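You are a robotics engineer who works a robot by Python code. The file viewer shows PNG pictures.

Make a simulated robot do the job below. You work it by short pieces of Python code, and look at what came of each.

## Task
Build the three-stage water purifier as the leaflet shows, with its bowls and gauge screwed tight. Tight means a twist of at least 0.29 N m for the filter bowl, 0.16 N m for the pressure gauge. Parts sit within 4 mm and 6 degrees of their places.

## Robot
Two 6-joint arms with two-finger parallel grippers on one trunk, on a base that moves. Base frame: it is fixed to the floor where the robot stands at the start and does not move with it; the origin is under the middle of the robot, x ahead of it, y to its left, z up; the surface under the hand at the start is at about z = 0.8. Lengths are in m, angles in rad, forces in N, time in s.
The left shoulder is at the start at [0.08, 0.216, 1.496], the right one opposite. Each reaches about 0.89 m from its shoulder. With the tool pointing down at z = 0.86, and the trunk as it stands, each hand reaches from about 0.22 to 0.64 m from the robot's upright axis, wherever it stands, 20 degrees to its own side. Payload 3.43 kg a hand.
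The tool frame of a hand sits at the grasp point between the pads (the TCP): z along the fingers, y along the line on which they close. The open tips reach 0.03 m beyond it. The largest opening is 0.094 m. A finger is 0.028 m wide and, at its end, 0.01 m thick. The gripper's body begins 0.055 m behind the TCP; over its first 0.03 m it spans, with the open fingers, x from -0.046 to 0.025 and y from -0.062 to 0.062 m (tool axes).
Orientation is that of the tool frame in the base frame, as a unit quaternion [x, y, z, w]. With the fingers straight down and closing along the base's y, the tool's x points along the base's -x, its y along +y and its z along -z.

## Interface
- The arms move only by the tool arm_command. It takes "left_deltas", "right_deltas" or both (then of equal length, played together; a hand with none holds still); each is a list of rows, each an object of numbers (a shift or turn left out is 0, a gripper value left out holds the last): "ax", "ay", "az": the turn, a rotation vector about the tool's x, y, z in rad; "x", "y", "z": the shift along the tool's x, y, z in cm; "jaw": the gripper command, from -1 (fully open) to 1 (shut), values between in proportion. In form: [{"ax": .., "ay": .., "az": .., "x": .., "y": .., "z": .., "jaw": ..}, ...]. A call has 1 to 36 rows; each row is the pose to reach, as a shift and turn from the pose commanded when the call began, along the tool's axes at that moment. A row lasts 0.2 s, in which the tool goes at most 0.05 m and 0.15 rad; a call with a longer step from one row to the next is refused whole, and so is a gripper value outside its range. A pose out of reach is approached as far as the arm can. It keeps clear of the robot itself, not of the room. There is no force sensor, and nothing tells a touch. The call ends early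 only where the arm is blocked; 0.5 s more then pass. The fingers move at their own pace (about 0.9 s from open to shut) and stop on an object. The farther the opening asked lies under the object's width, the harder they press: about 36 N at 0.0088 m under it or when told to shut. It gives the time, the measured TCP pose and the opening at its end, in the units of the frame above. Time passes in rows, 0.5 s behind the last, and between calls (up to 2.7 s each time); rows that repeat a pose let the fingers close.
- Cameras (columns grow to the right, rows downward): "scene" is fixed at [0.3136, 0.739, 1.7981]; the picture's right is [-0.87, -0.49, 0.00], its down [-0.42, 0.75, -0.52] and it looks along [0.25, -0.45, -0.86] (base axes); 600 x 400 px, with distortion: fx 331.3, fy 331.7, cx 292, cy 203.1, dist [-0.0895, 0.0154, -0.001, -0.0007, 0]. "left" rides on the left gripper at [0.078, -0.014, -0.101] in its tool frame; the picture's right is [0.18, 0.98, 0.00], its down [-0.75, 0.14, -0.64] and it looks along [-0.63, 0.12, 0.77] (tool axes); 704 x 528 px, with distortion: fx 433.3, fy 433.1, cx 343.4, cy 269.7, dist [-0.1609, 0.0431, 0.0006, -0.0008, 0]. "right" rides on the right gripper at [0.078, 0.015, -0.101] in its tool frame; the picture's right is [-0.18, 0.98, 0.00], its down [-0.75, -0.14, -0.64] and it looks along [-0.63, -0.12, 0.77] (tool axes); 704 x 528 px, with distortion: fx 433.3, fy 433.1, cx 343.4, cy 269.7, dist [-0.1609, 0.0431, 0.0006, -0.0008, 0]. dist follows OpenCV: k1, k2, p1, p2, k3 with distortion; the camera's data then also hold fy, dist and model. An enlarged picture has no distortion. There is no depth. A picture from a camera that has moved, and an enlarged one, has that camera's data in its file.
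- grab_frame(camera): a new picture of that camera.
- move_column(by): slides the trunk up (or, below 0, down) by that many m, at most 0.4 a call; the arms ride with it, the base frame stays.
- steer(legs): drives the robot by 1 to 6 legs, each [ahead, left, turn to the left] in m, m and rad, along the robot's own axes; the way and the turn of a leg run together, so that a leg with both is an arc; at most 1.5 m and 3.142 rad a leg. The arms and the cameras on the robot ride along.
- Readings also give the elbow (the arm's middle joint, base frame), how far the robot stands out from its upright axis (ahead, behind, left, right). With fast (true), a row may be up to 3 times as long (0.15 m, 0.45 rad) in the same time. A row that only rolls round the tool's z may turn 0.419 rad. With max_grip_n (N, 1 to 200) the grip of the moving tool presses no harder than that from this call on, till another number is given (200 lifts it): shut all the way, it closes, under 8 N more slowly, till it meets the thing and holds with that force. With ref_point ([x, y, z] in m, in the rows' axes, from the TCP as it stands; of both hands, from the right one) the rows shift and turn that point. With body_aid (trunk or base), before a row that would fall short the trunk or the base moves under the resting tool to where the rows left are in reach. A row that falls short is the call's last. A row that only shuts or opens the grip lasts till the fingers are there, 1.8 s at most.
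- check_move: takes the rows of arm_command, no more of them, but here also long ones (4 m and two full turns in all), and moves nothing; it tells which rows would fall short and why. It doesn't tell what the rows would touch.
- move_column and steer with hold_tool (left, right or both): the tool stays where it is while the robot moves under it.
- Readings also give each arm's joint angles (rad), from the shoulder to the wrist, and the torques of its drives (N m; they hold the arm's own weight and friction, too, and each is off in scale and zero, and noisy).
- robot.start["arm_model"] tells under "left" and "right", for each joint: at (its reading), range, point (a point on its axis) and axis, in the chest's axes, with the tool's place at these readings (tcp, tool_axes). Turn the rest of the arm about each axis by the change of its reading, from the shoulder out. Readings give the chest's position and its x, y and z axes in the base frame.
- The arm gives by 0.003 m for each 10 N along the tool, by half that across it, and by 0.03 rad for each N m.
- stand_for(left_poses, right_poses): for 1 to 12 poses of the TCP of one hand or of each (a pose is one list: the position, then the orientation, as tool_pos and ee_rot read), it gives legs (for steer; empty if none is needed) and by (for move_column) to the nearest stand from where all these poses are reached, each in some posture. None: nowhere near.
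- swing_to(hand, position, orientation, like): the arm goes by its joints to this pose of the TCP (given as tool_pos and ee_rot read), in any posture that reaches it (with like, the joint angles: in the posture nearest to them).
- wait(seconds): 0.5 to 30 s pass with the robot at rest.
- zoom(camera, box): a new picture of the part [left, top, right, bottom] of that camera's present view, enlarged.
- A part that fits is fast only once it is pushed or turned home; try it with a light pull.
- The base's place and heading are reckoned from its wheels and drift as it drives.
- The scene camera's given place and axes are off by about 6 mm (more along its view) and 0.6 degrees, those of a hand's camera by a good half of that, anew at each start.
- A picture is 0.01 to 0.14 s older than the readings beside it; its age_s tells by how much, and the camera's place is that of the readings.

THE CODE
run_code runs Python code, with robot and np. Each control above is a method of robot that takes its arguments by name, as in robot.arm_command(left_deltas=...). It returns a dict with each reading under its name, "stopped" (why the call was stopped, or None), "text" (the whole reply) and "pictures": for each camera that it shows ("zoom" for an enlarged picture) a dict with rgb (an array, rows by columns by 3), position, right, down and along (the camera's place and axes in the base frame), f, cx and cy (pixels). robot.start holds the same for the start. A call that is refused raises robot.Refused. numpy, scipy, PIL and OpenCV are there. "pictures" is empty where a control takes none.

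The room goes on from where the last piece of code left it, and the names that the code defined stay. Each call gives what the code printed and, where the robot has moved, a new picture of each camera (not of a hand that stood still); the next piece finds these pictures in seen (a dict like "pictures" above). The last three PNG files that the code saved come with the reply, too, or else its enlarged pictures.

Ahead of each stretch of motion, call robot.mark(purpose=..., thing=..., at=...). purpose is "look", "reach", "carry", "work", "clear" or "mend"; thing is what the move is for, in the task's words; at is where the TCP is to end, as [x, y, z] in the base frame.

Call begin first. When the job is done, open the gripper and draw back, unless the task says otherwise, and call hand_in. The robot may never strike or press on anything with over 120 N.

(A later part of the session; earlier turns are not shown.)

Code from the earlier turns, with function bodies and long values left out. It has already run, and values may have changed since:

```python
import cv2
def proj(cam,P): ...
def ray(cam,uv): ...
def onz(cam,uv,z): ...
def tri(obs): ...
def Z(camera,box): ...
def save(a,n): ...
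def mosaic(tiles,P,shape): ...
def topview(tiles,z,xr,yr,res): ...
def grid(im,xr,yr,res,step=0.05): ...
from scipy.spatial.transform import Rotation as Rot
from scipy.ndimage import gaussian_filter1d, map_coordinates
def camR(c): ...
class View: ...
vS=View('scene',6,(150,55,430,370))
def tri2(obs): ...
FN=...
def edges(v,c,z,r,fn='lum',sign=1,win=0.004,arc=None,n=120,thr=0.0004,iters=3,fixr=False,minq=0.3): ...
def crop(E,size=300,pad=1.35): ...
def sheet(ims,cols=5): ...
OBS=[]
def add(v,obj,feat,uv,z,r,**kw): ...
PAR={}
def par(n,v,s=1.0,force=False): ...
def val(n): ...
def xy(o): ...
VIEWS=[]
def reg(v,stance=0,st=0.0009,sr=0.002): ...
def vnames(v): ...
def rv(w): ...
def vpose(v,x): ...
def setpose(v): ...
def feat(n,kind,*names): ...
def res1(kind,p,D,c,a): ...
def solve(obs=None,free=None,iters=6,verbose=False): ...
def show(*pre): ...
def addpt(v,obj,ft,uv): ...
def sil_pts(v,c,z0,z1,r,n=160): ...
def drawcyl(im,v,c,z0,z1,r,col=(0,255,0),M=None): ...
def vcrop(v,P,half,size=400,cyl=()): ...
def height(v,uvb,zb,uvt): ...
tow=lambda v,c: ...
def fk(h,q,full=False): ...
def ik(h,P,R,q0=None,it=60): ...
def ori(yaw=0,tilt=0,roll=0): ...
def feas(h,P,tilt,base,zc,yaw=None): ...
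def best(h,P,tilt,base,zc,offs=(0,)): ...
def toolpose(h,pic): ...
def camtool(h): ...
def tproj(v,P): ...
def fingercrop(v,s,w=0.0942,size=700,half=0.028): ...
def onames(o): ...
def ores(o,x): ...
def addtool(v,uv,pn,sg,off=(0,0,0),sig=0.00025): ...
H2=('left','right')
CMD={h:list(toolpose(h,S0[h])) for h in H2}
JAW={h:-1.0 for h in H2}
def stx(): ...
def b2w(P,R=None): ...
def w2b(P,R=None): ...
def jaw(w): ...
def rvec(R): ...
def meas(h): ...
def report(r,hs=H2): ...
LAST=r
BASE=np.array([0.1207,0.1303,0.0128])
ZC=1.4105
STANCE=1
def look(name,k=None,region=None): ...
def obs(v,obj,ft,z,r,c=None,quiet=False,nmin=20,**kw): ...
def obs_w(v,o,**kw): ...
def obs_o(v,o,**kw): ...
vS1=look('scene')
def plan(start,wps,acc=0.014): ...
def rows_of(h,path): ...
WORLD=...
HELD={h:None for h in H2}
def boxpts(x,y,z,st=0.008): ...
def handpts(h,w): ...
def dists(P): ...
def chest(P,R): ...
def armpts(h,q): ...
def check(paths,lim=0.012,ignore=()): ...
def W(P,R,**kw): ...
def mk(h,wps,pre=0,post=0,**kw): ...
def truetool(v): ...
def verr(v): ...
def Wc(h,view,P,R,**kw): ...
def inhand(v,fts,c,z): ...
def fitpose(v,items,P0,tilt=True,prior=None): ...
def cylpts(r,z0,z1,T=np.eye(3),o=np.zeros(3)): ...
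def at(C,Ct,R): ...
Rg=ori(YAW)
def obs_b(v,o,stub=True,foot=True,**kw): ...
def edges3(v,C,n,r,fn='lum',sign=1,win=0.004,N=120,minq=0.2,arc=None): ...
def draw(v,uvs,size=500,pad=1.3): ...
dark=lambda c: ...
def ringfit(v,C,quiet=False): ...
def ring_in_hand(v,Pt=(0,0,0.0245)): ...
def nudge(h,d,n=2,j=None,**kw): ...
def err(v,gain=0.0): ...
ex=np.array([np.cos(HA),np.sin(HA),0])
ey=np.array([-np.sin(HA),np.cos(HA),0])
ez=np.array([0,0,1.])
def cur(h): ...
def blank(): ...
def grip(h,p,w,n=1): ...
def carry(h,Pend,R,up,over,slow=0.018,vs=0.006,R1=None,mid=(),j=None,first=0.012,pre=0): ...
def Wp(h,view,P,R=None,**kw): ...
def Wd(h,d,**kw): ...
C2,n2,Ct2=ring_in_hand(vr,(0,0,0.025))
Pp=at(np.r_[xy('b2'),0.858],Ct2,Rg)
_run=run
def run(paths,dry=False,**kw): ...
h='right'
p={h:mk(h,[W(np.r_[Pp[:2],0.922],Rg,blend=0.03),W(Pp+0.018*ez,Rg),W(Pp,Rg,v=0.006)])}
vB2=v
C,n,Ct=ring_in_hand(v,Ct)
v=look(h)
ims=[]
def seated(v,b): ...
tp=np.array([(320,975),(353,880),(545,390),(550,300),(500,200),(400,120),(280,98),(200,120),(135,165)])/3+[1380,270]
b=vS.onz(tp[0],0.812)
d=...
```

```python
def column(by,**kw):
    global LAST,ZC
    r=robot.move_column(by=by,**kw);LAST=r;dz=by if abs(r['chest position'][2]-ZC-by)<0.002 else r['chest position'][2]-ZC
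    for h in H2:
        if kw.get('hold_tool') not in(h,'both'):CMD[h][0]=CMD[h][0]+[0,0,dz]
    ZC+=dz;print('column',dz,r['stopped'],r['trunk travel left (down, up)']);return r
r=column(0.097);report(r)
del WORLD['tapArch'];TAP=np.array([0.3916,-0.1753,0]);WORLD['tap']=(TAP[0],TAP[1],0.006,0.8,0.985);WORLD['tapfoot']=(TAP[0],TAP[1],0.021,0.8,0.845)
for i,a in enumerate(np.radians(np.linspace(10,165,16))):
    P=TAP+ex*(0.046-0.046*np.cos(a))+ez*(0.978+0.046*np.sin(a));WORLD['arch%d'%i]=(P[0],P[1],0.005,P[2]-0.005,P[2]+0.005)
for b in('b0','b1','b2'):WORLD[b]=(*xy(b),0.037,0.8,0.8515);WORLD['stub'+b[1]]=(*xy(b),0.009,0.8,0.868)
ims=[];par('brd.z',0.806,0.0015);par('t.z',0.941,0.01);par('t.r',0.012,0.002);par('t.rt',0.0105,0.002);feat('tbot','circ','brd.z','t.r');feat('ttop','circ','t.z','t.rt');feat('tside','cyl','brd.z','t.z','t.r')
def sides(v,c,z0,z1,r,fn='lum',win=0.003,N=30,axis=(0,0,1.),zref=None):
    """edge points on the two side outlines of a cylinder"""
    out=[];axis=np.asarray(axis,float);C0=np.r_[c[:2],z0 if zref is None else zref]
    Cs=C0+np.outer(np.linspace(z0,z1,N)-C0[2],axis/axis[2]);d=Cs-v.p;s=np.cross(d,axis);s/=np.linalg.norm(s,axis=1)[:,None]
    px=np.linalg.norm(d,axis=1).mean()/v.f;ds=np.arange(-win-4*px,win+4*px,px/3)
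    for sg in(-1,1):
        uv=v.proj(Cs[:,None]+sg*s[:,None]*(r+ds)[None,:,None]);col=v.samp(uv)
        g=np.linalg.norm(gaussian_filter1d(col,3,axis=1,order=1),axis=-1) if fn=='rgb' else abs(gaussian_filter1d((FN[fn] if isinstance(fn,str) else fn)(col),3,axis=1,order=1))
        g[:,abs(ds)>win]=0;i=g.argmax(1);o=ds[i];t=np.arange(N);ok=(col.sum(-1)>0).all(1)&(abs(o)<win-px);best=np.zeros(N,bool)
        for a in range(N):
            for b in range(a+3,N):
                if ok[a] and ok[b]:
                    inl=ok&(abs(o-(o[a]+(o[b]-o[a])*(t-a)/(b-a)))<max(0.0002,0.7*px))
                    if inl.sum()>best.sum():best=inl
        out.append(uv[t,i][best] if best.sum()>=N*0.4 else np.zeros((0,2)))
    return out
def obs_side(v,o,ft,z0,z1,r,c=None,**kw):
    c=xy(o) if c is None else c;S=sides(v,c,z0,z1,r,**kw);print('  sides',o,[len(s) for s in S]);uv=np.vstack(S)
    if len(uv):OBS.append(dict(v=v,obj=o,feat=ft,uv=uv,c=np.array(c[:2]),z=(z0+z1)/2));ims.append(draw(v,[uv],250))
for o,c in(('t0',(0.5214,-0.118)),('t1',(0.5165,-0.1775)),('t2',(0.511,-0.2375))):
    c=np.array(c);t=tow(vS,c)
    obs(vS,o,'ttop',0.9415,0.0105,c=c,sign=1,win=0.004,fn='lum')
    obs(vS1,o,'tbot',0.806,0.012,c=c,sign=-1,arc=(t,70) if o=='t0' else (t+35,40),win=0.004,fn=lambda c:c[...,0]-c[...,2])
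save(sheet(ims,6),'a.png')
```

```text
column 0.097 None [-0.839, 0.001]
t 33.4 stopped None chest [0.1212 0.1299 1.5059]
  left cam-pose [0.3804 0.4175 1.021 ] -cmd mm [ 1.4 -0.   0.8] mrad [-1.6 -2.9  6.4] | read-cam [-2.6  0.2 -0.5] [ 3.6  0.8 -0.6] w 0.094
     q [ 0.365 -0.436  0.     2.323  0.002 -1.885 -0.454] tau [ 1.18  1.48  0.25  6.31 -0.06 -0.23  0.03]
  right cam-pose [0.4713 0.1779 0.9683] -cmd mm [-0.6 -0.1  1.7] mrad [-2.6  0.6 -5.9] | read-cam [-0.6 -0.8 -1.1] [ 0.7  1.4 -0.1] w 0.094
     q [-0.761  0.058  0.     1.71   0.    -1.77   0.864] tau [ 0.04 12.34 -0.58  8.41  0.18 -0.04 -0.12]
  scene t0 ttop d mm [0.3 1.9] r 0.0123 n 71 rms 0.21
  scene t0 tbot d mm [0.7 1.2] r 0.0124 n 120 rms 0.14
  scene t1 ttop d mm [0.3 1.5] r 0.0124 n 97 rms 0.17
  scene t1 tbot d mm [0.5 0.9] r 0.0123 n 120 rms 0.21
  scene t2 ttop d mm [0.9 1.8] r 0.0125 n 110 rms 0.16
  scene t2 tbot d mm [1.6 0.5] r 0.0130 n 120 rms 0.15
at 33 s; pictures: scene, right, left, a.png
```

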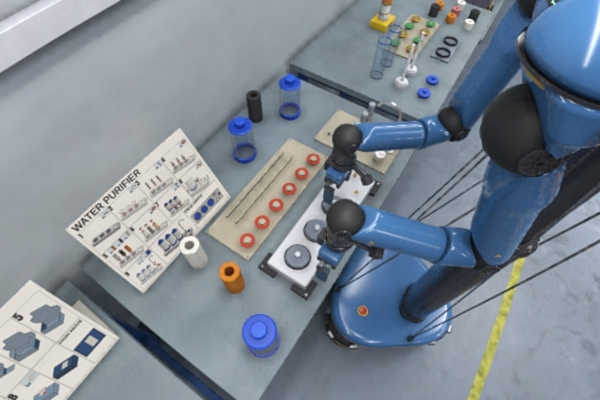

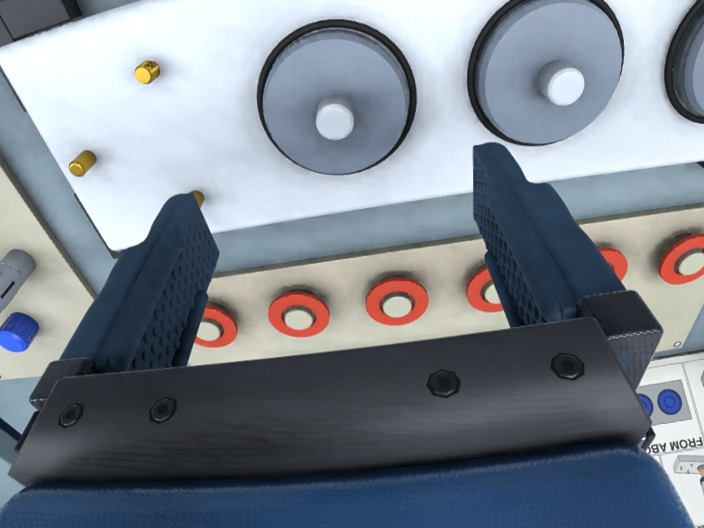

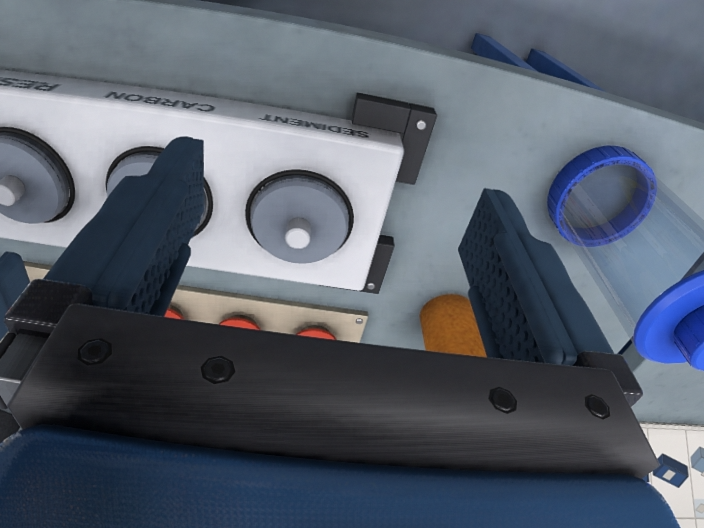

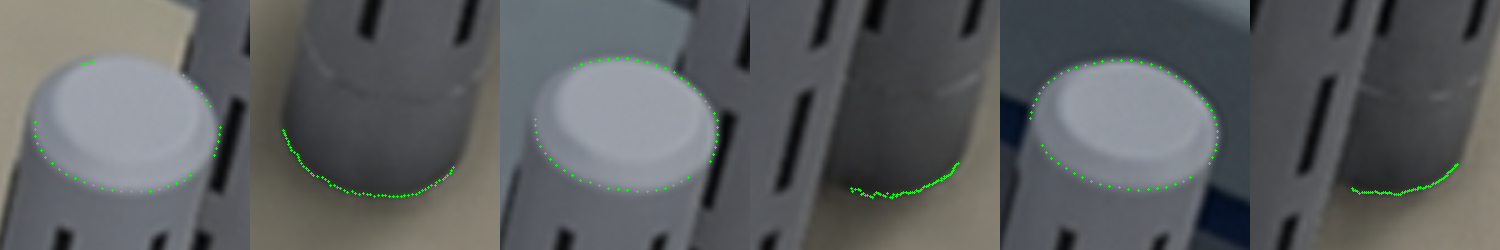

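```python
feat('ttop','circ','t.z','t.r');del PAR['t.rt']
vl=look('left');vr=look('right');ims=[]
for b in('b0','b2'):obs_b(vl,b,foot=False,quiet=True)
for b in('b1','b2'):obs_b(vr,b,foot=False,quiet=True)
for o in('w3','w4'):obs_w(vr,o,quiet=True)
solve();err(vl,0.7);err(vr,0.3);show('t.','t0','t1','t2','brd','boss','h.z','stub')
vl2,vr2=vl,vr
save(sheet(ims,5),'a.png')
for t in('t0','t1','t2'):WORLD[t]=(*xy(t),0.0125,0.8,val('t.z')+0.003)
TT=val('t.z')+0.003
Rt=ori(5);Pg=np.r_[xy('t0'),TT-0.002];P0=cur('right')[0];Pl=cur('left')[0]
p={'right':mk('right',[W([0.50,0.04,0.995],Rt,blend=0.06,jaw=jaw(0.046)),W(Pg+0.058*ez,Rt,blend=0.015),W(Pg+0.04*ez,Rt,v=0.007)]),
   'left':mk('left',[W([0.43,0.52,1.045],ori(10,8),blend=0.06),W([0.44,0.70,1.07],ori(35,12))])}
run(p,dry=True)
```

```text
right b2 bosstop none
solved 234 rms mm 0.114 bad [('v2', 'sFL', 'tool', 0.37), ('v24', 'b1', 'bosstop', 0.75)]
  true-cmd mm [0.4 0.4 0.5] mrad [-1.3 -2.5  6. ]
  true-cmd mm [0.3 0.3 0.2] mrad [-2.2  1.5 -5.9]
boss.z=0.8523(0.9)  boss.r=0.0370(0.1)  h.z=0.8385(0.9)  stub.z=0.8670(0.9)  stub.r=0.0089(0.0)  boss.rt=0.0350(0.1)  stub.zb=0.8480(0.0)  brd.z=0.8061(1.5)  t.z=0.9407(1.3)  t.r=0.0124(0.1)  t0.x=0.5219(0.9)  t0.y=-0.1169(1.7)  t1.x=0.5169(1.0)  t1.y=-0.1768(1.7)  t2.x=0.5120(1.0)  t2.y=-0.2365(1.9)
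  left 11 rows; joint margin (0.107, 5, 5) near: {}
  right 13 rows; joint margin (0.13, 5, 8) near: {}
check_move: left hand would fall short: row 1, 2, 3, 4, 5, 6, 7, 8, 9, 10, 11, 12, 13 (row 1: the arm would meet the robot's body; short by 0.008 m and 0.017 rad; another posture of the arm reaches the last pose; with body_aid the robot looks for a place from which the rows are in reach)
at 33 s; pictures: scene, a.png
```

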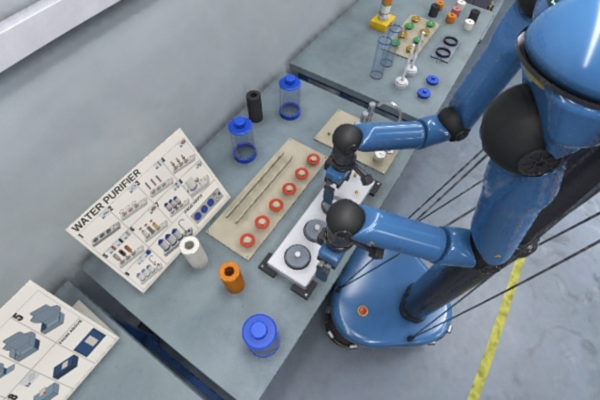

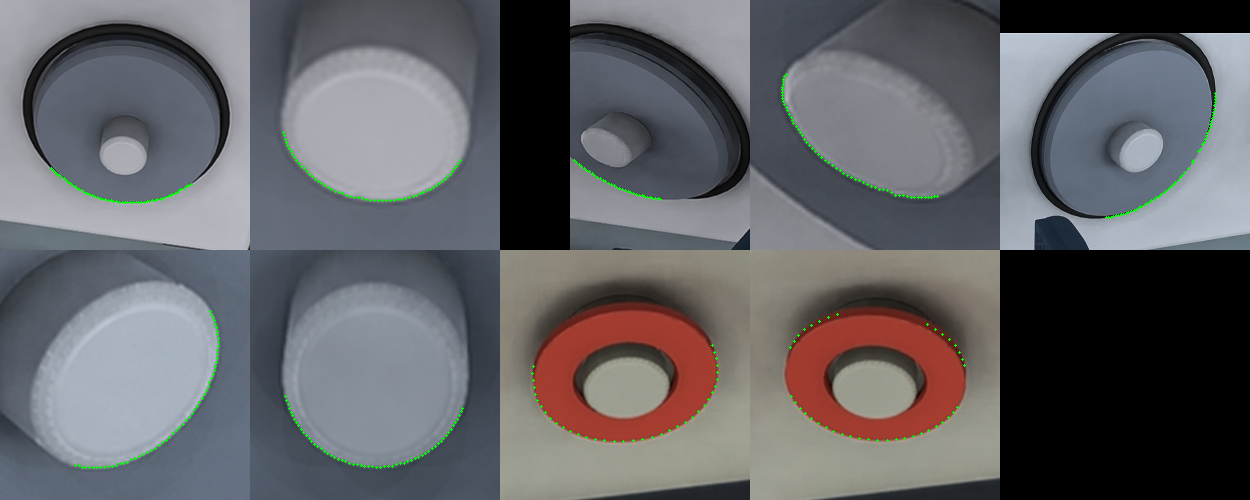

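```python
OBS[:]=[o for o in OBS if not(o['v'].id=='v24' and o['feat']=='bosstop')]
par('r.z',0.8404,0.002);feat('rout','tor','r.z','o.R','o.r')
def obs_r(v,i,half=90,**kw):
    o='r%d'%i;c=xy(o) if o+'.x' in PAR else xy('b%d'%i)
    return obs(v,o,'rout',val('r.z'),0.042,c=c,fn=dark,sign=-1,arc=(tow(v,c),half),win=0.003,**kw)
ims=[]
for vv,i in((vl2,0),(vl2,1),(vl2,2),(vr2,1),(vr2,2),(vr2,0),(v,2),(v,1),(vB2,1)):obs_r(vv,i)
solve();show('r.z','r0','r1','r2','b0','b1','b2','h.z')
p['left']=mk('left',[W([0.45,0.425,1.03],ori(-3,2),blend=0.04),W([0.47,0.56,1.055],ori(15,9),blend=0.06),W([0.44,0.70,1.07],ori(35,12))])
robot.mark(purpose='reach',thing='first core tube',at=w2b(Pg).tolist())
r=run(p);h='right';v=look(h);save(v.im,'a.png')
```

```text
left r0 rout d mm [ 0.1 -0.7] r 0.0417 n 120 rms 0.05
  left r1 rout d mm [-0.1  1. ] r 0.0417 n 90 rms 0.07
  left r2 rout d mm [-0.4  1.4] r 0.0416 n 108 rms 0.07
  right r1 rout d mm [0.2 0.5] r 0.0417 n 88 rms 0.03
  right r2 rout d mm [0.  0.6] r 0.0417 n 120 rms 0.03
  right r0 rout d mm [ 0.1 -1.5] r 0.0419 n 71 rms 0.04
  right r2 rout d mm [0.1 0.6] r 0.0418 n 120 rms 0.03
  right r1 rout d mm [-0.4 -0.1] r 0.0412 n 73 rms 0.03
  right r1 rout d mm [-0.1  0.3] r 0.0416 n 94 rms 0.07
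solved 241 rms mm 0.092 bad [('v2', 'sFL', 'tool', 0.37)]
h.z=0.8384(0.8)  b0.x=0.4858(0.9)  b0.y=0.3937(0.8)  b1.x=0.4764(0.9)  b1.y=0.2841(0.8)  b2.x=0.4668(0.9)  b2.y=0.1745(0.7)  r.z=0.8401(0.8)  r0.x=0.4864(0.9)  r0.y=0.3930(0.8)  r1.x=0.4766(0.9)  r1.y=0.2848(0.8)  r2.x=0.4670(0.9)  r2.y=0.1751(0.7)
  left 13 rows; joint margin (0.079, 5, 3) near: {}
  right 13 rows; joint margin (0.13, 5, 8) near: {}
t 36.5 stopped None chest [0.1213 0.1298 1.506 ]
  right cam-pose [ 0.5252 -0.114   0.9846] -cmd mm [-0.2  0.4  2.9] mrad [ 1.8 -5.  -1.1] | read-cam [-0.6  1.  -0.3] [-1.6  1.   2.6] w 0.0464
     q [ 0.105 -0.084  0.     1.918  0.002 -1.831 -0.18 ] tau [-0.53  9.45 -0.32  8.11  0.05  0.07 -0.08]
  left cam-pose [0.4447 0.7027 1.0707] -cmd mm [2.3 0.1 0.7] mrad [1.  1.7 3.2] | read-cam [-3.4 -0.2  0.8] [ 0.2 -2.1 -2.2] w 0.094
     q [ 0.995  0.162  0.     1.901  0.082 -1.869 -0.361] tau [ 0.84 12.98  0.61  6.52 -0.12  0.24  0.  ]
at 36 s; pictures: scene, right, left, a.png
```

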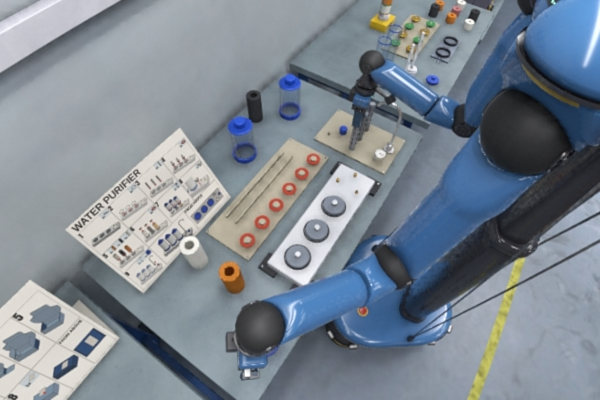

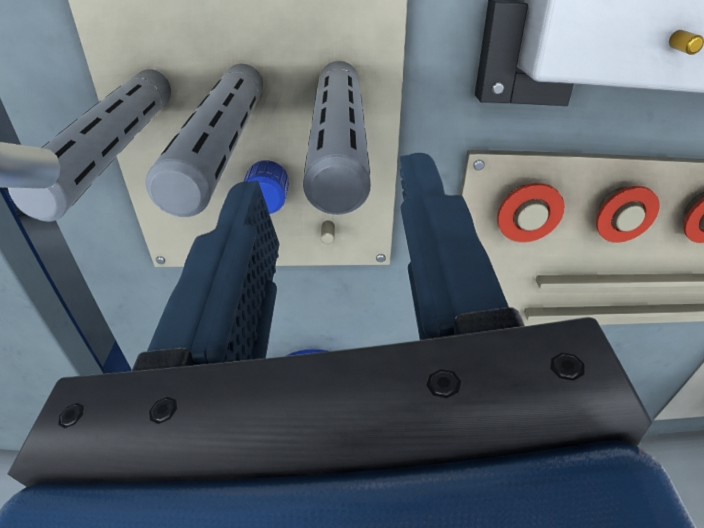

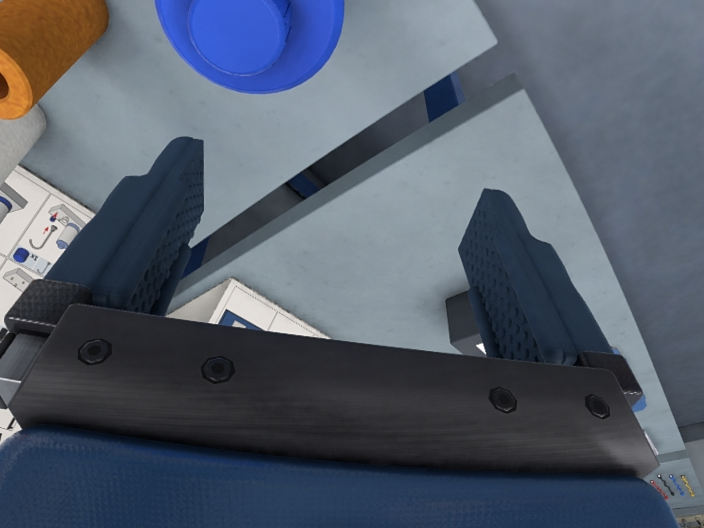

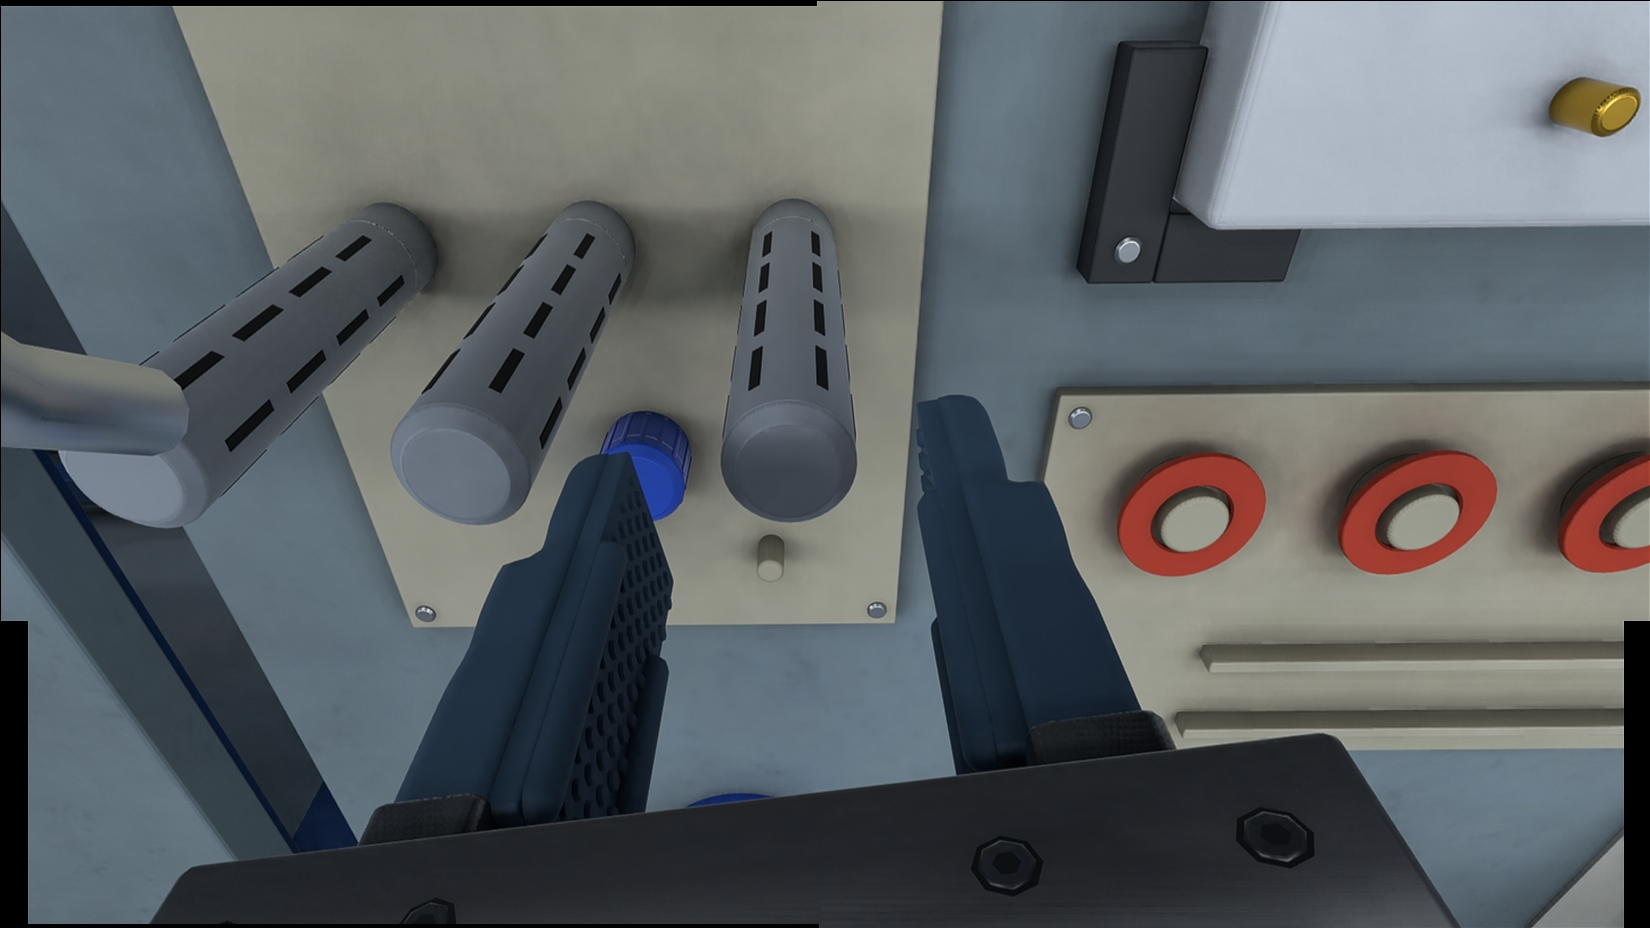

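```python
ims=[];vT=v
for o in('w5','w4'):obs_w(v,o,quiet=True)
for o,f,uv in(('sFR','scr',(1080,417.5)),('tBL','scr',(877,609.5)),('tBR','scr',(425.5,613.5)),('fBR','fix',(1128,250))):addpt(v,o,f,uv)
par('t.zt',0.9437,0.002);par('t.rt',0.0098,0.002);feat('tflat','circ','t.zt','t.rt');feat('tside','cyl','brd.z','t.z','t.r')
for o in('t0','t1','t2'):
    t=tow(v,xy(o));obs_side(v,o,'tside',0.83,0.935,0.0123,fn='rgb')
    obs(v,o,'tbot',0.806,0.0123,sign=0,arc=(t,60),win=0.003,fn=lambda c:(c[...,0]-c[...,2])*3+c.mean(-1)*.3)
    if o!='t2':obs(v,o,'tflat',0.9437,0.0098,sign=0,arc=(t,100),win=0.0018)
solve();err(v);verr(v);show('t.','t0','t1','t2','brd')
save(sheet(ims,5),'a.png')
print('tap tip',*tri2([(vS,tp[-1]),(v,(172,412))]),'model',TAP+ex*0.0892+ez*0.9905)
P,R=truetool(v);print('tube top in tool',R.T@(np.r_[xy('t0'),val('t.zt')]-P))
```

```text
sides t0 [20, 23]
  right t0 tbot d mm [1.7 0.7] r 0.0126 n 120 rms 0.04
  right t0 tflat d mm [1.5 0.4] r 0.0097 n 87 rms 0.14
  sides t1 [14, 19]
  right t1 tbot d mm [1.3 0.6] r 0.0125 n 120 rms 0.05
  right t1 tflat d mm [1.1 0.4] r 0.0095 n 112 rms 0.02
  sides t2 [12, 16]
  right t2 tbot d mm [1.  0.3] r 0.0126 n 120 rms 0.07
solved 249 rms mm 0.176 bad [('v2', 'sFL', 'tool', 0.4), ('v25', 't1', 'tside', 1.79)]
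  true-cmd mm [-1.   0.5  2.4] mrad [ 0.7 -4.  -0. ]
  view err mm/mrad [-0.7  0.2 -0.5 -1.1  1.   1.1]
brd.z=0.8069(0.7)  t.z=0.9413(0.7)  t.r=0.0125(0.0)  t0.x=0.5217(0.9)  t0.y=-0.1163(0.8)  t1.x=0.5166(0.9)  t1.y=-0.1762(0.8)  t2.x=0.5115(1.0)  t2.y=-0.2358(0.8)  t.zt=0.9437(0.7)  t.rt=0.0096(0.1)
tap tip [ 0.4795 -0.1794  0.9934] [0.0001 0.0001] model [ 0.4805 -0.1829  0.9905]
tube top in tool [-0.001   0.      0.0403]
at 36 s; pictures: a.png
```

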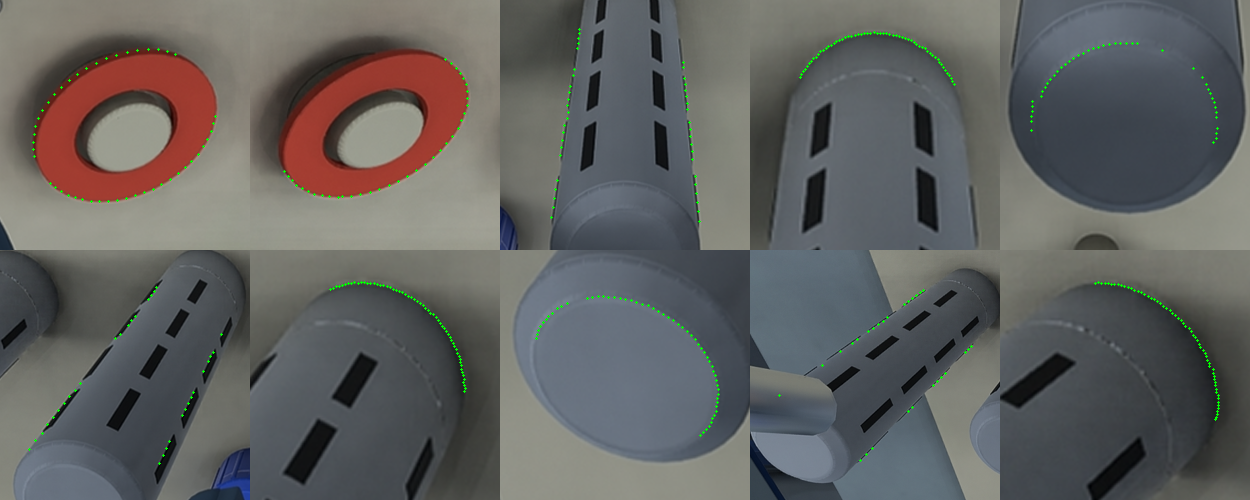

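```python
OBS[:]=[o for o in OBS if o['feat']!='tside'];solve()
TAP=np.array([0.391,-0.1722,0]);WORLD['tap']=(TAP[0],TAP[1],0.006,0.8,0.985);WORLD['tapfoot']=(TAP[0],TAP[1],0.021,0.8,0.845)
for i,a in enumerate(np.radians(np.linspace(10,165,16))):
    P=TAP+ex*(0.046-0.046*np.cos(a))+ez*(0.981+0.046*np.sin(a));WORLD['arch%d'%i]=(P[0],P[1],0.005,P[2]-0.005,P[2]+0.005)
TL=val('t.zt')-val('brd.z');Pg=np.r_[xy('t0'),val('t.zt')-0.002]
del WORLD['t0']
p={h:grip(h,mk(h,[Wp(h,v,Pg,v=0.012)]),0.014)}
r=run(p);v=look(h);ims=[]
for o in('w5','w4'):obs_w(v,o,quiet=True)
tfn=lambda c:(c[...,0]-c[...,2])*3+c.mean(-1)*.3
for o in('t0','t1'):obs(v,o,'tbot',val('brd.z'),0.0125,sign=0,arc=(tow(v,xy(o)),60),win=0.003,fn=tfn)
solve();err(v);P,R=truetool(v);print('tube foot in tool',R.T@(np.r_[xy('t0'),val('brd.z')]-P));save(v.im,'a.png')
```

```text
solved 249 rms mm 0.096 bad [('v2', 'sFL', 'tool', 0.4)]
  right 6 rows; joint margin (0.207, 5, 0) near: {'finger-t1': (np.float64(4.0), 3)}
t 38.7 stopped None chest [0.1212 0.1299 1.506 ]
  right cam-pose [ 0.5255 -0.1156  0.9404] -cmd mm [-1.  -1.3  1. ] mrad [ 0.7 -3.3  0. ] | read-cam [-0.1  0.9  0.3] [-0.6  1.3  1.5] w 0.0238
     q [ 0.106 -0.091  0.     1.787  0.002 -1.695 -0.182] tau [ 0.01  8.52 -0.44  8.73  0.1   0.02 -0.09]
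  right t0 tbot d mm [ 0.4 -0.8] r 0.0125 n 120 rms 0.04
  right t1 tbot d mm [ 0.2 -0.7] r 0.0124 n 120 rms 0.04
solved 255 rms mm 0.095 bad [('v2', 'sFL', 'tool', 0.4)]
  true-cmd mm [-1.3 -0.5  1.2] mrad [-0.2 -3.3 -0.2]
tube foot in tool [0.0001 0.0008 0.134 ]
at 39 s; pictures: scene, right, a.png
```

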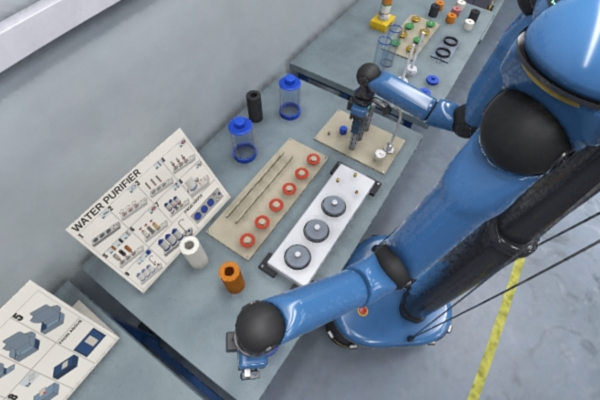

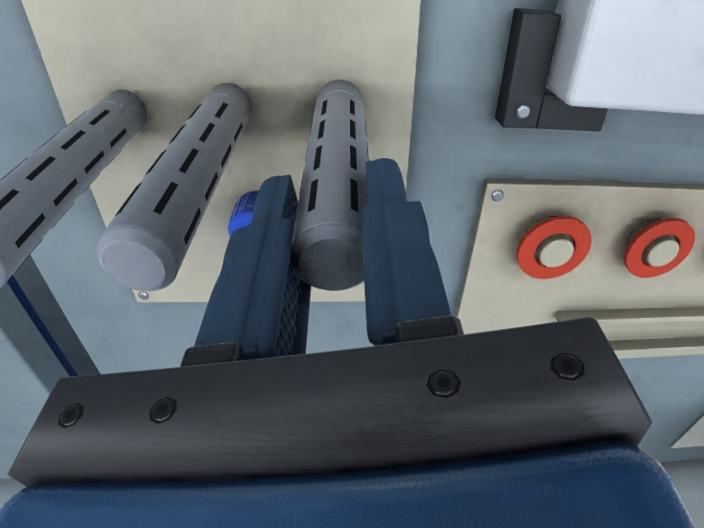

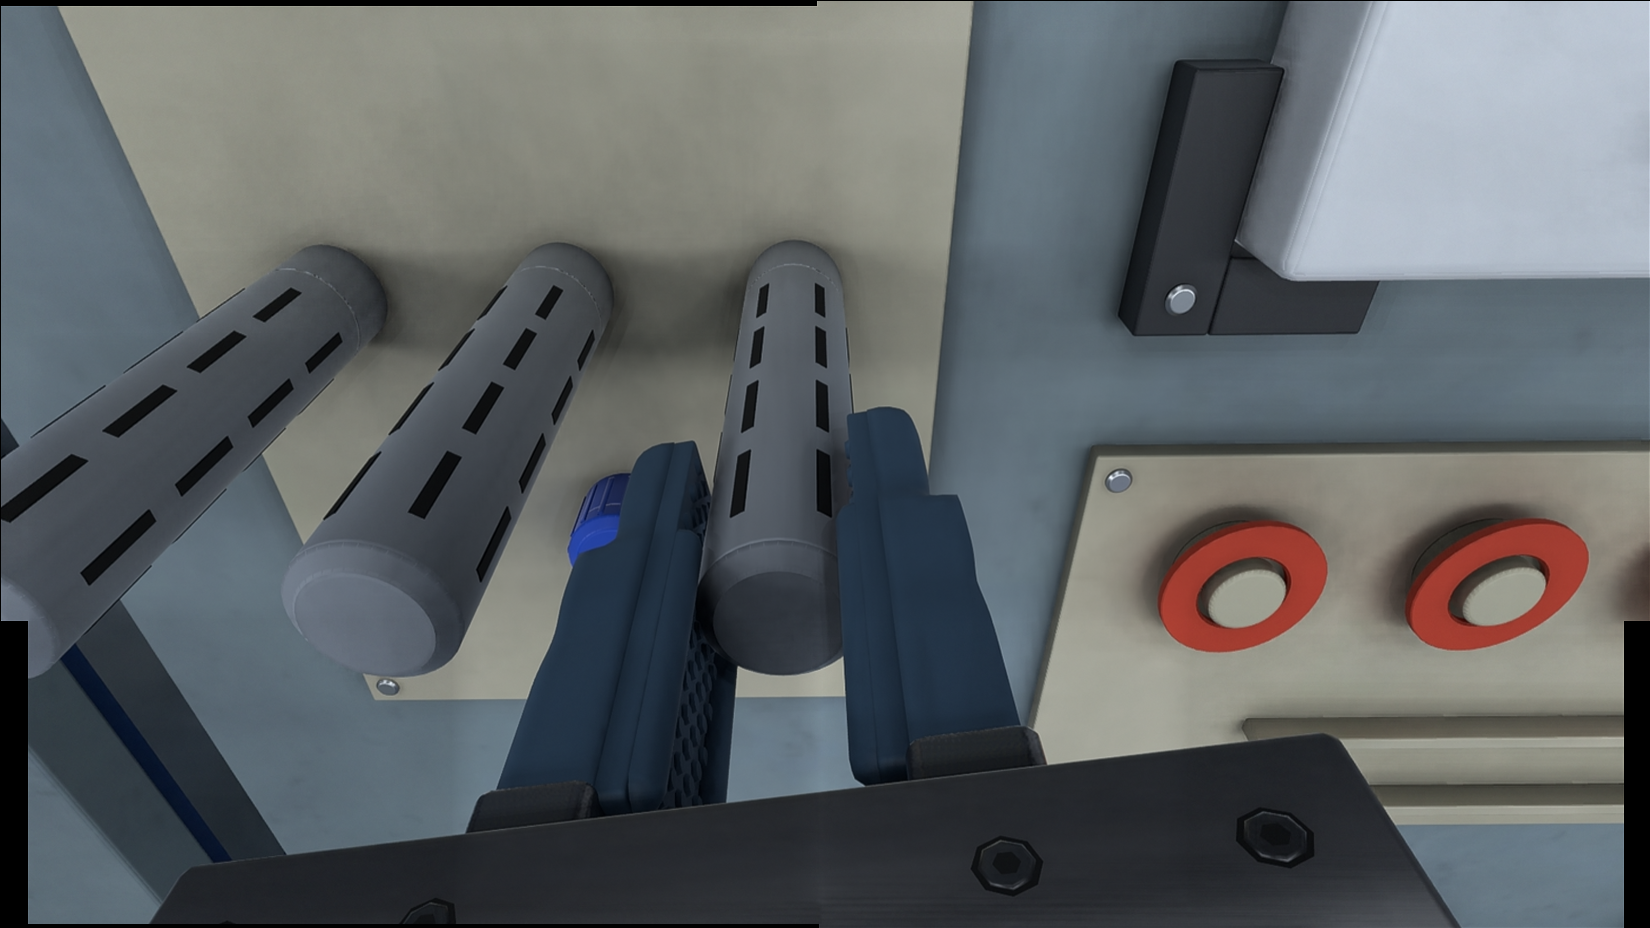

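```python
Ft=np.array([0.0001,0.0,0.134]);HELD[h]=dict(w=0.024,pts=cylpts(0.0125,-0.137,0,o=Ft))
Pp=at(np.r_[xy('b0'),0.874],Ft,Rt)
def carry(h,Pend,R,up,over,slow=0.018,vs=0.006,R1=None,mid=(),j=None,first=0.012,pre=0,vf=0.014,b1=0.03,b2=0.03):
    P0,Q0=cur(h);kw={} if j is None else dict(jaw=j)
    w=[W(P0+first*ez,Q0,v=vf,blend=0.003),W(np.r_[P0[:2],up],Q0 if R1 is None else R1,blend=b1)]+list(mid)+[W(np.r_[Pend[:2],over],R,blend=b2,**kw),W(Pend+slow*ez,R),W(Pend,R,v=vs)]
    return mk(h,w,pre=pre)
p={h:carry(h,Pp,Rt,1.022,1.040,first=0.022,vf=0.01,slow=0.016,b2=0.016)}
robot.mark(purpose='carry',thing='first core tube',at=w2b(Pp-0.022*ez).tolist())
r=run(p);v=look(h,3,(0,0,704,330));save(cv2.resize(v.im,None,fx=.7,fy=.7,interpolation=cv2.INTER_AREA),'a.png')
```

```text
right 22 rows; joint margin (0.041, 5, 8) near: {'held-table': (np.float64(7.2), 0), 'held-stub0': (np.float64(6.8), 21)}
check_move: right hand would fall short: row 17, 18, 19, 20, 21, 22 (row 17: the arm would meet the robot's body; short by 0.009 m and 0.0 rad; no clear posture reaches the last pose from here; it does with the base 0.0 m ahead and 0.1 to the left; it does with the tool turned by [0.175, 0.209, 0.0] rad about the base axes; with body_aid the robot looks for a place from which the rows are in reach)
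Traceback (most recent call last):
  File "code43", line 10, in <module>
    r=run(p);v=look(h,3,(0,0,704,330));save(cv2.resize(v.im,None,fx=.7,fy=.7,interpolation=cv2.INTER_AREA),'a.png')
  File "code35", line 13, in run
    raise RuntimeError('path not in reach; nothing moved')
RuntimeError: path not in reach; nothing moved
at 39 s; pictures: scene
```

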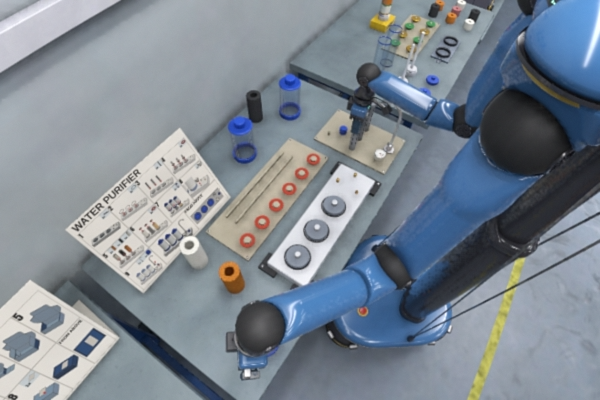

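```python
def can(h,poses,other=None):
    path=[(*w2b(P,R),JAW[h]) for P,R in poses];a={h+'_deltas':rows_of(h,path)}
    if other: o=other[0];a[o+'_deltas']=rows_of(o,[(*w2b(*other[1]),JAW[o])]*len(path))
    return robot.check_move(**a)['text']
up=(np.r_[xy('t0'),1.02],Rt)
for y in(0.30,0.32,0.34,0.36,0.38,0.394):
    for z in(0.985,1.02):
        P=np.array([0.4858-(0.394-y)*0.086,y,z]);print(y,z,can('right',[up,(P,Rt)])[:130],ik('right',*chest(*w2b(P,Rt)))[0])
P=np.r_[xy('b0'),1.0]
print(can('right',[up,(P,Rt)],('left',([0.15,0.85,1.07],ori(90,12))))[:200])
for yw in(30,60,90,-30):print(yw,can('right',[up,(P,ori(yw))])[:120])
print(robot.stand_for(right_poses=[list(w2b(np.r_[xy('b0'),z]))+list(Rot.from_matrix(Rt).as_quat()) for z in(0.985,1.03)]+[list(w2b(np.r_[xy('t2'),z]))+list(Rot.from_matrix(Rt).as_quat()) for z in(0.94,1.02)])['text'])
```

```text
0.3 0.985 every row is in reach [-0.9351  0.3426  0.      1.3792  0.0002 -1.7219  0.8587]
0.3 1.02 every row is in reach [-0.9351  0.3516  0.      1.4757  0.0002 -1.8274  0.8588]
0.32 0.985 every row is in reach [-0.956   0.3954  0.      1.299   0.0002 -1.6946  0.8796]
0.32 1.02 every row is in reach [-0.9559  0.4019  0.      1.3988  0.0002 -1.8008  0.8796]
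0.34 0.985 every row is in reach [-0.9754  0.4513  0.      1.2112  0.0002 -1.6627  0.8991]
0.34 1.02 every row is in reach [-0.9754  0.4546  0.      1.3155  0.0002 -1.7703  0.8991]
0.36 0.985 every row is in reach [-0.9936  0.5113  0.      1.1135  0.0002 -1.625   0.9172]
0.36 1.02 every row is in reach [-0.9936  0.5105  0.      1.2244  0.0002 -1.7351  0.9172]
0.38 0.985 right hand would fall short: row 2 (row 2: the arm would meet the robot's body; short by 0.015 m and 0.0 rad; no clear posture rea [-1.0105  0.577   0.      1.0026  0.0002 -1.5797  0.9342]
0.38 1.02 right hand would fall short: row 2 (row 2: the arm would meet the robot's body; short by 0.014 m and 0.0 rad; no clear posture rea [-1.0105  0.5706  0.      1.1233  0.0002 -1.694   0.9342]
0.394 0.985 right hand would fall short: row 2 (row 2: the arm would meet the robot's body; short by 0.024 m and 0.0 rad; no clear posture rea [-1.0218  0.6279  0.      0.9138  0.0002 -1.5419  0.9454]
0.394 1.02 right hand would fall short: row 2 (row 2: the arm would meet the robot's body; short by 0.024 m and 0.0 rad; no clear posture rea [-1.0218  0.616   0.      1.0447  0.0002 -1.6609  0.9454]
right hand would fall short: row 2 (row 2: the arm would meet the robot's body; short by 0.03 m and 0.0 rad; no clear posture reaches the last pose from here; it does with the base 0.0 m ahead and 0.1
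30 right hand would fall short: row 2 (row 2: the arm would meet the robot's body; short by 0.024 m and 0.017 rad; no clear
60 right hand would fall short: row 2 (row 2: the arm would meet the robot's body; short by 0.024 m and 0.052 rad; no clear
90 right hand would fall short: row 2 (row 2: the arm would meet the robot's body; short by 0.024 m and 0.07 rad; no clear 
-30 right hand would fall short: row 2 (row 2: the arm would meet the robot's body; short by 0.024 m and 0.035 rad; no clear
legs: [[0.075, 0.15, 0.0]]
by: 0.0
at 39 s; pictures: scene
```

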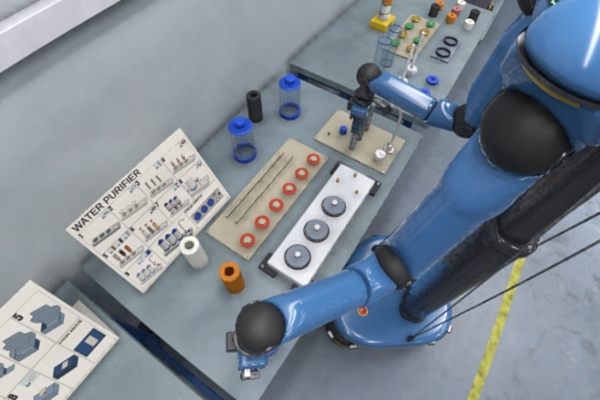

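```python
def canv(h,poses,dx=0,dy=0,dz=0,other=None):
    t=can(h,[(np.array(P,float)-[dx,dy,dz],R) for P,R in poses],other)
    i=t.find('(');return 'ok' if 'every row' in t else t[:i][-14:]+t[i:i+75]
B=[xy('b%d'%i) for i in range(3)];P3=lambda c,z:np.r_[c[:2],z]
for dy in(0.06,0.08):
    print('dy',dy)
    print(' t0',canv('right',[(P3(xy('t0'),1.02),Rt),(P3(B[0],1.03),Rt),(P3(B[0],0.985),Rt)],0,dy))
    print(' t2',canv('right',[(P3(xy('t2'),1.03),Rt),(P3(xy('t2'),0.94),Rt),(P3(B[2],1.03),Rt)],0,dy))
    print(' bowlM',canv('right',[([0.8,0.0,1.05],ori(10,32)),([0.869,0.11,0.975],ori(10,32)),([0.7,0.2,1.17],ori(30,32)),(P3(B[0],1.17),ori(55,32)),(P3(B[0],1.02),ori(55,32))],0,dy))
    print(' bowlR',canv('right',[([0.83,-0.176,0.975],ori(-10,32)),([0.7,0.1,1.17],ori(10,32)),(P3(B[1],1.17),ori(45,32)),(P3(B[1],1.02),ori(45,32))],0,dy))
    print(' bowlR2',canv('right',[([0.83,-0.176,0.975],ori(-10,32)),([0.7,0.1,1.17],ori(10,32)),(P3(B[2],1.17),ori(60,32)),(P3(B[2],1.02),ori(60,32))],0,dy))
    print(' black',canv('right',[([0.8,-0.07,0.95],ori(-10,35)),([0.937,-0.077,0.91],ori(-10,35))],0,dy,-0.2))
    print(' bowlL',canv('left',[([0.455,0.648,1.05],ori(-20,32)),([0.455,0.648,0.975],ori(-20,32)),([0.5,0.6,1.1],ori(-20,32)),([0.6,0.4,1.17],ori(-20,32)),(P3(B[2],1.17),ori(-20,32)),(P3(B[2],1.02),ori(-20,32))],0,dy))
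    print(' white',canv('left',[([0.761,0.543,0.91],ori(20,25)),([0.65,0.45,1.11],ori(10,25)),(P3(B[0],1.11),ori(-20,25)),(P3(B[0],0.96),ori(-20,25))],0,dy))
    print(' w0',canv('left',[([0.657,0.414,1.0],Rg),([0.657,0.414,0.845],Rg),([0.6,0.4,1.02],Rg),(P3(B[0],1.025),Rg),(P3(B[0],0.94),Rg)],0,dy))
```

```text
dy 0.06
 t0 ok
 t2 ok
 bowlM ok
 bowlR ok
 bowlR2 ok
 black ok
 bowlL ok
 white ok
 w0 ok
dy 0.08
 t0 ok
 t2 ok
 bowlM ok
 bowlR ok
 bowlR2 ok
 black ok
 bowlL ok
 white ok
 w0 ok
at 39 s; pictures: scene
```

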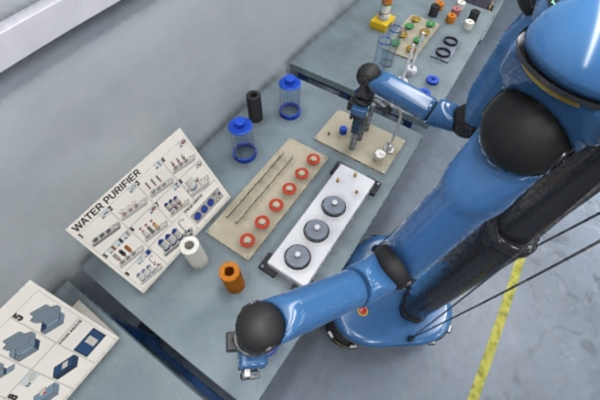

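```python
def steer(leg,**kw):
    global LAST,BASE,STANCE
    old=np.array([LAST['chest position'][0],LAST['chest position'][1],np.arctan2(LAST['chest axes'][0][1],LAST['chest axes'][0][0])]);old=(old+BASE)/2
    r=robot.steer(legs=[leg],**kw);LAST=r
    new=np.array([r['chest position'][0],r['chest position'][1],np.arctan2(r['chest axes'][0][1],r['chest axes'][0][0])])
    Rz=rv([0,0,new[2]-old[2]])
    for h in H2:
        if kw.get('hold_tool') not in(h,'both'):CMD[h]=[Rz@(CMD[h][0]-[old[0],old[1],0])+[new[0],new[1],0],Rz@CMD[h][1]]
    x=stx();STANCE+=1
    for i in range(3):par('st%d.%d'%(STANCE,i),x[i],(0.005,0.005,0.004)[i])
    BASE=new;print('base',old,'->',new,r['stopped'],r['robot x, y, heading']);return r
P0,Q0=cur(h)
r=run({h:mk(h,[W(P0+0.022*ez,Q0,v=0.01,blend=0.003),W(np.r_[P0[:2],1.022],Q0)])})
r=steer([0,0.07,0]);report(r)
p={h:mk(h,[W([0.505,0.2,1.028],Rt,blend=0.1),W(np.r_[Pp[:2],1.036],Rt,blend=0.014),W(Pp+0.014*ez,Rt),W(Pp,Rt,v=0.005)])}
r=run(p);v=look(h,3,(0,0,704,330));save(cv2.resize(v.im,None,fx=.7,fy=.7,interpolation=cv2.INTER_AREA),'a.png')
```

```text
right 7 rows; joint margin (0.057, 5, 6) near: {'held-table': (np.float64(6.4), 0)}
t 40.5 stopped None chest [0.1212 0.1299 1.506 ]
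  right cam-pose [ 0.5238 -0.1152  1.0232] -cmd mm [-2.8 -0.9  1.2] mrad [-0.4 -3.   0.1] | read-cam [ 1.9  0.7 -0.4] [0.5 1.  1.4] w 0.0238
     q [ 0.106 -0.059  0.     2.018  0.002 -1.957 -0.182] tau [ 0.06  9.45 -0.36  8.83  0.13 -0.08 -0.14]
base [0.121  0.1301 0.0126] -> [0.1191 0.2039 0.0128] None [0.1188, 0.1974, 0.011]
t 42.2 stopped None chest [0.1191 0.2039 1.5067]
  left cam-pose [0.4409 0.7766 1.069 ] -cmd mm [ 0.4  0.2 -1. ] mrad [-4.8  0.8  3.6] | read-cam [-0.1 -1.1  0.6] [ 1.3 -0.6 -1.3] w 0.094
     q [ 0.995  0.162  0.     1.902  0.082 -1.869 -0.361] tau [ 0.9  12.63 -0.03  5.74  0.08 -0.01 -0.03]
  right cam-pose [ 0.523  -0.0407  1.0248] -cmd mm [-1.8 -0.4  2.8] mrad [-3.1 -1.1 -0.1] | read-cam [ 1.2 -1.7 -0.6] [-0.7 -3.   1.3] w 0.0238
     q [ 0.106 -0.059  0.     2.019  0.    -1.958 -0.183] tau [ 0.14  8.68 -0.58  8.76  0.04  0.03 -0.13]
  right 17 rows; joint margin (0.047, 5, 4) near: {'held-stub0': (np.float64(6.8), 16)}
t 46.0 stopped None chest [0.1196 0.1993 1.5063]
  right cam-pose [0.4877 0.39   1.0082] -cmd mm [-1.2 -6.2  0.2] mrad [-0.8 -3.2  0.1] | read-cam [2.1 0.6 0.3] [ 0.9  1.2 -1.1] w 0.0238
     q [-0.942  0.408  0.     1.356 -0.002 -1.763  0.866] tau [-0.21 19.25 -0.39  8.94  0.1   0.11 -0.01]
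at 46 s; pictures: scene, right, left, a.png
```

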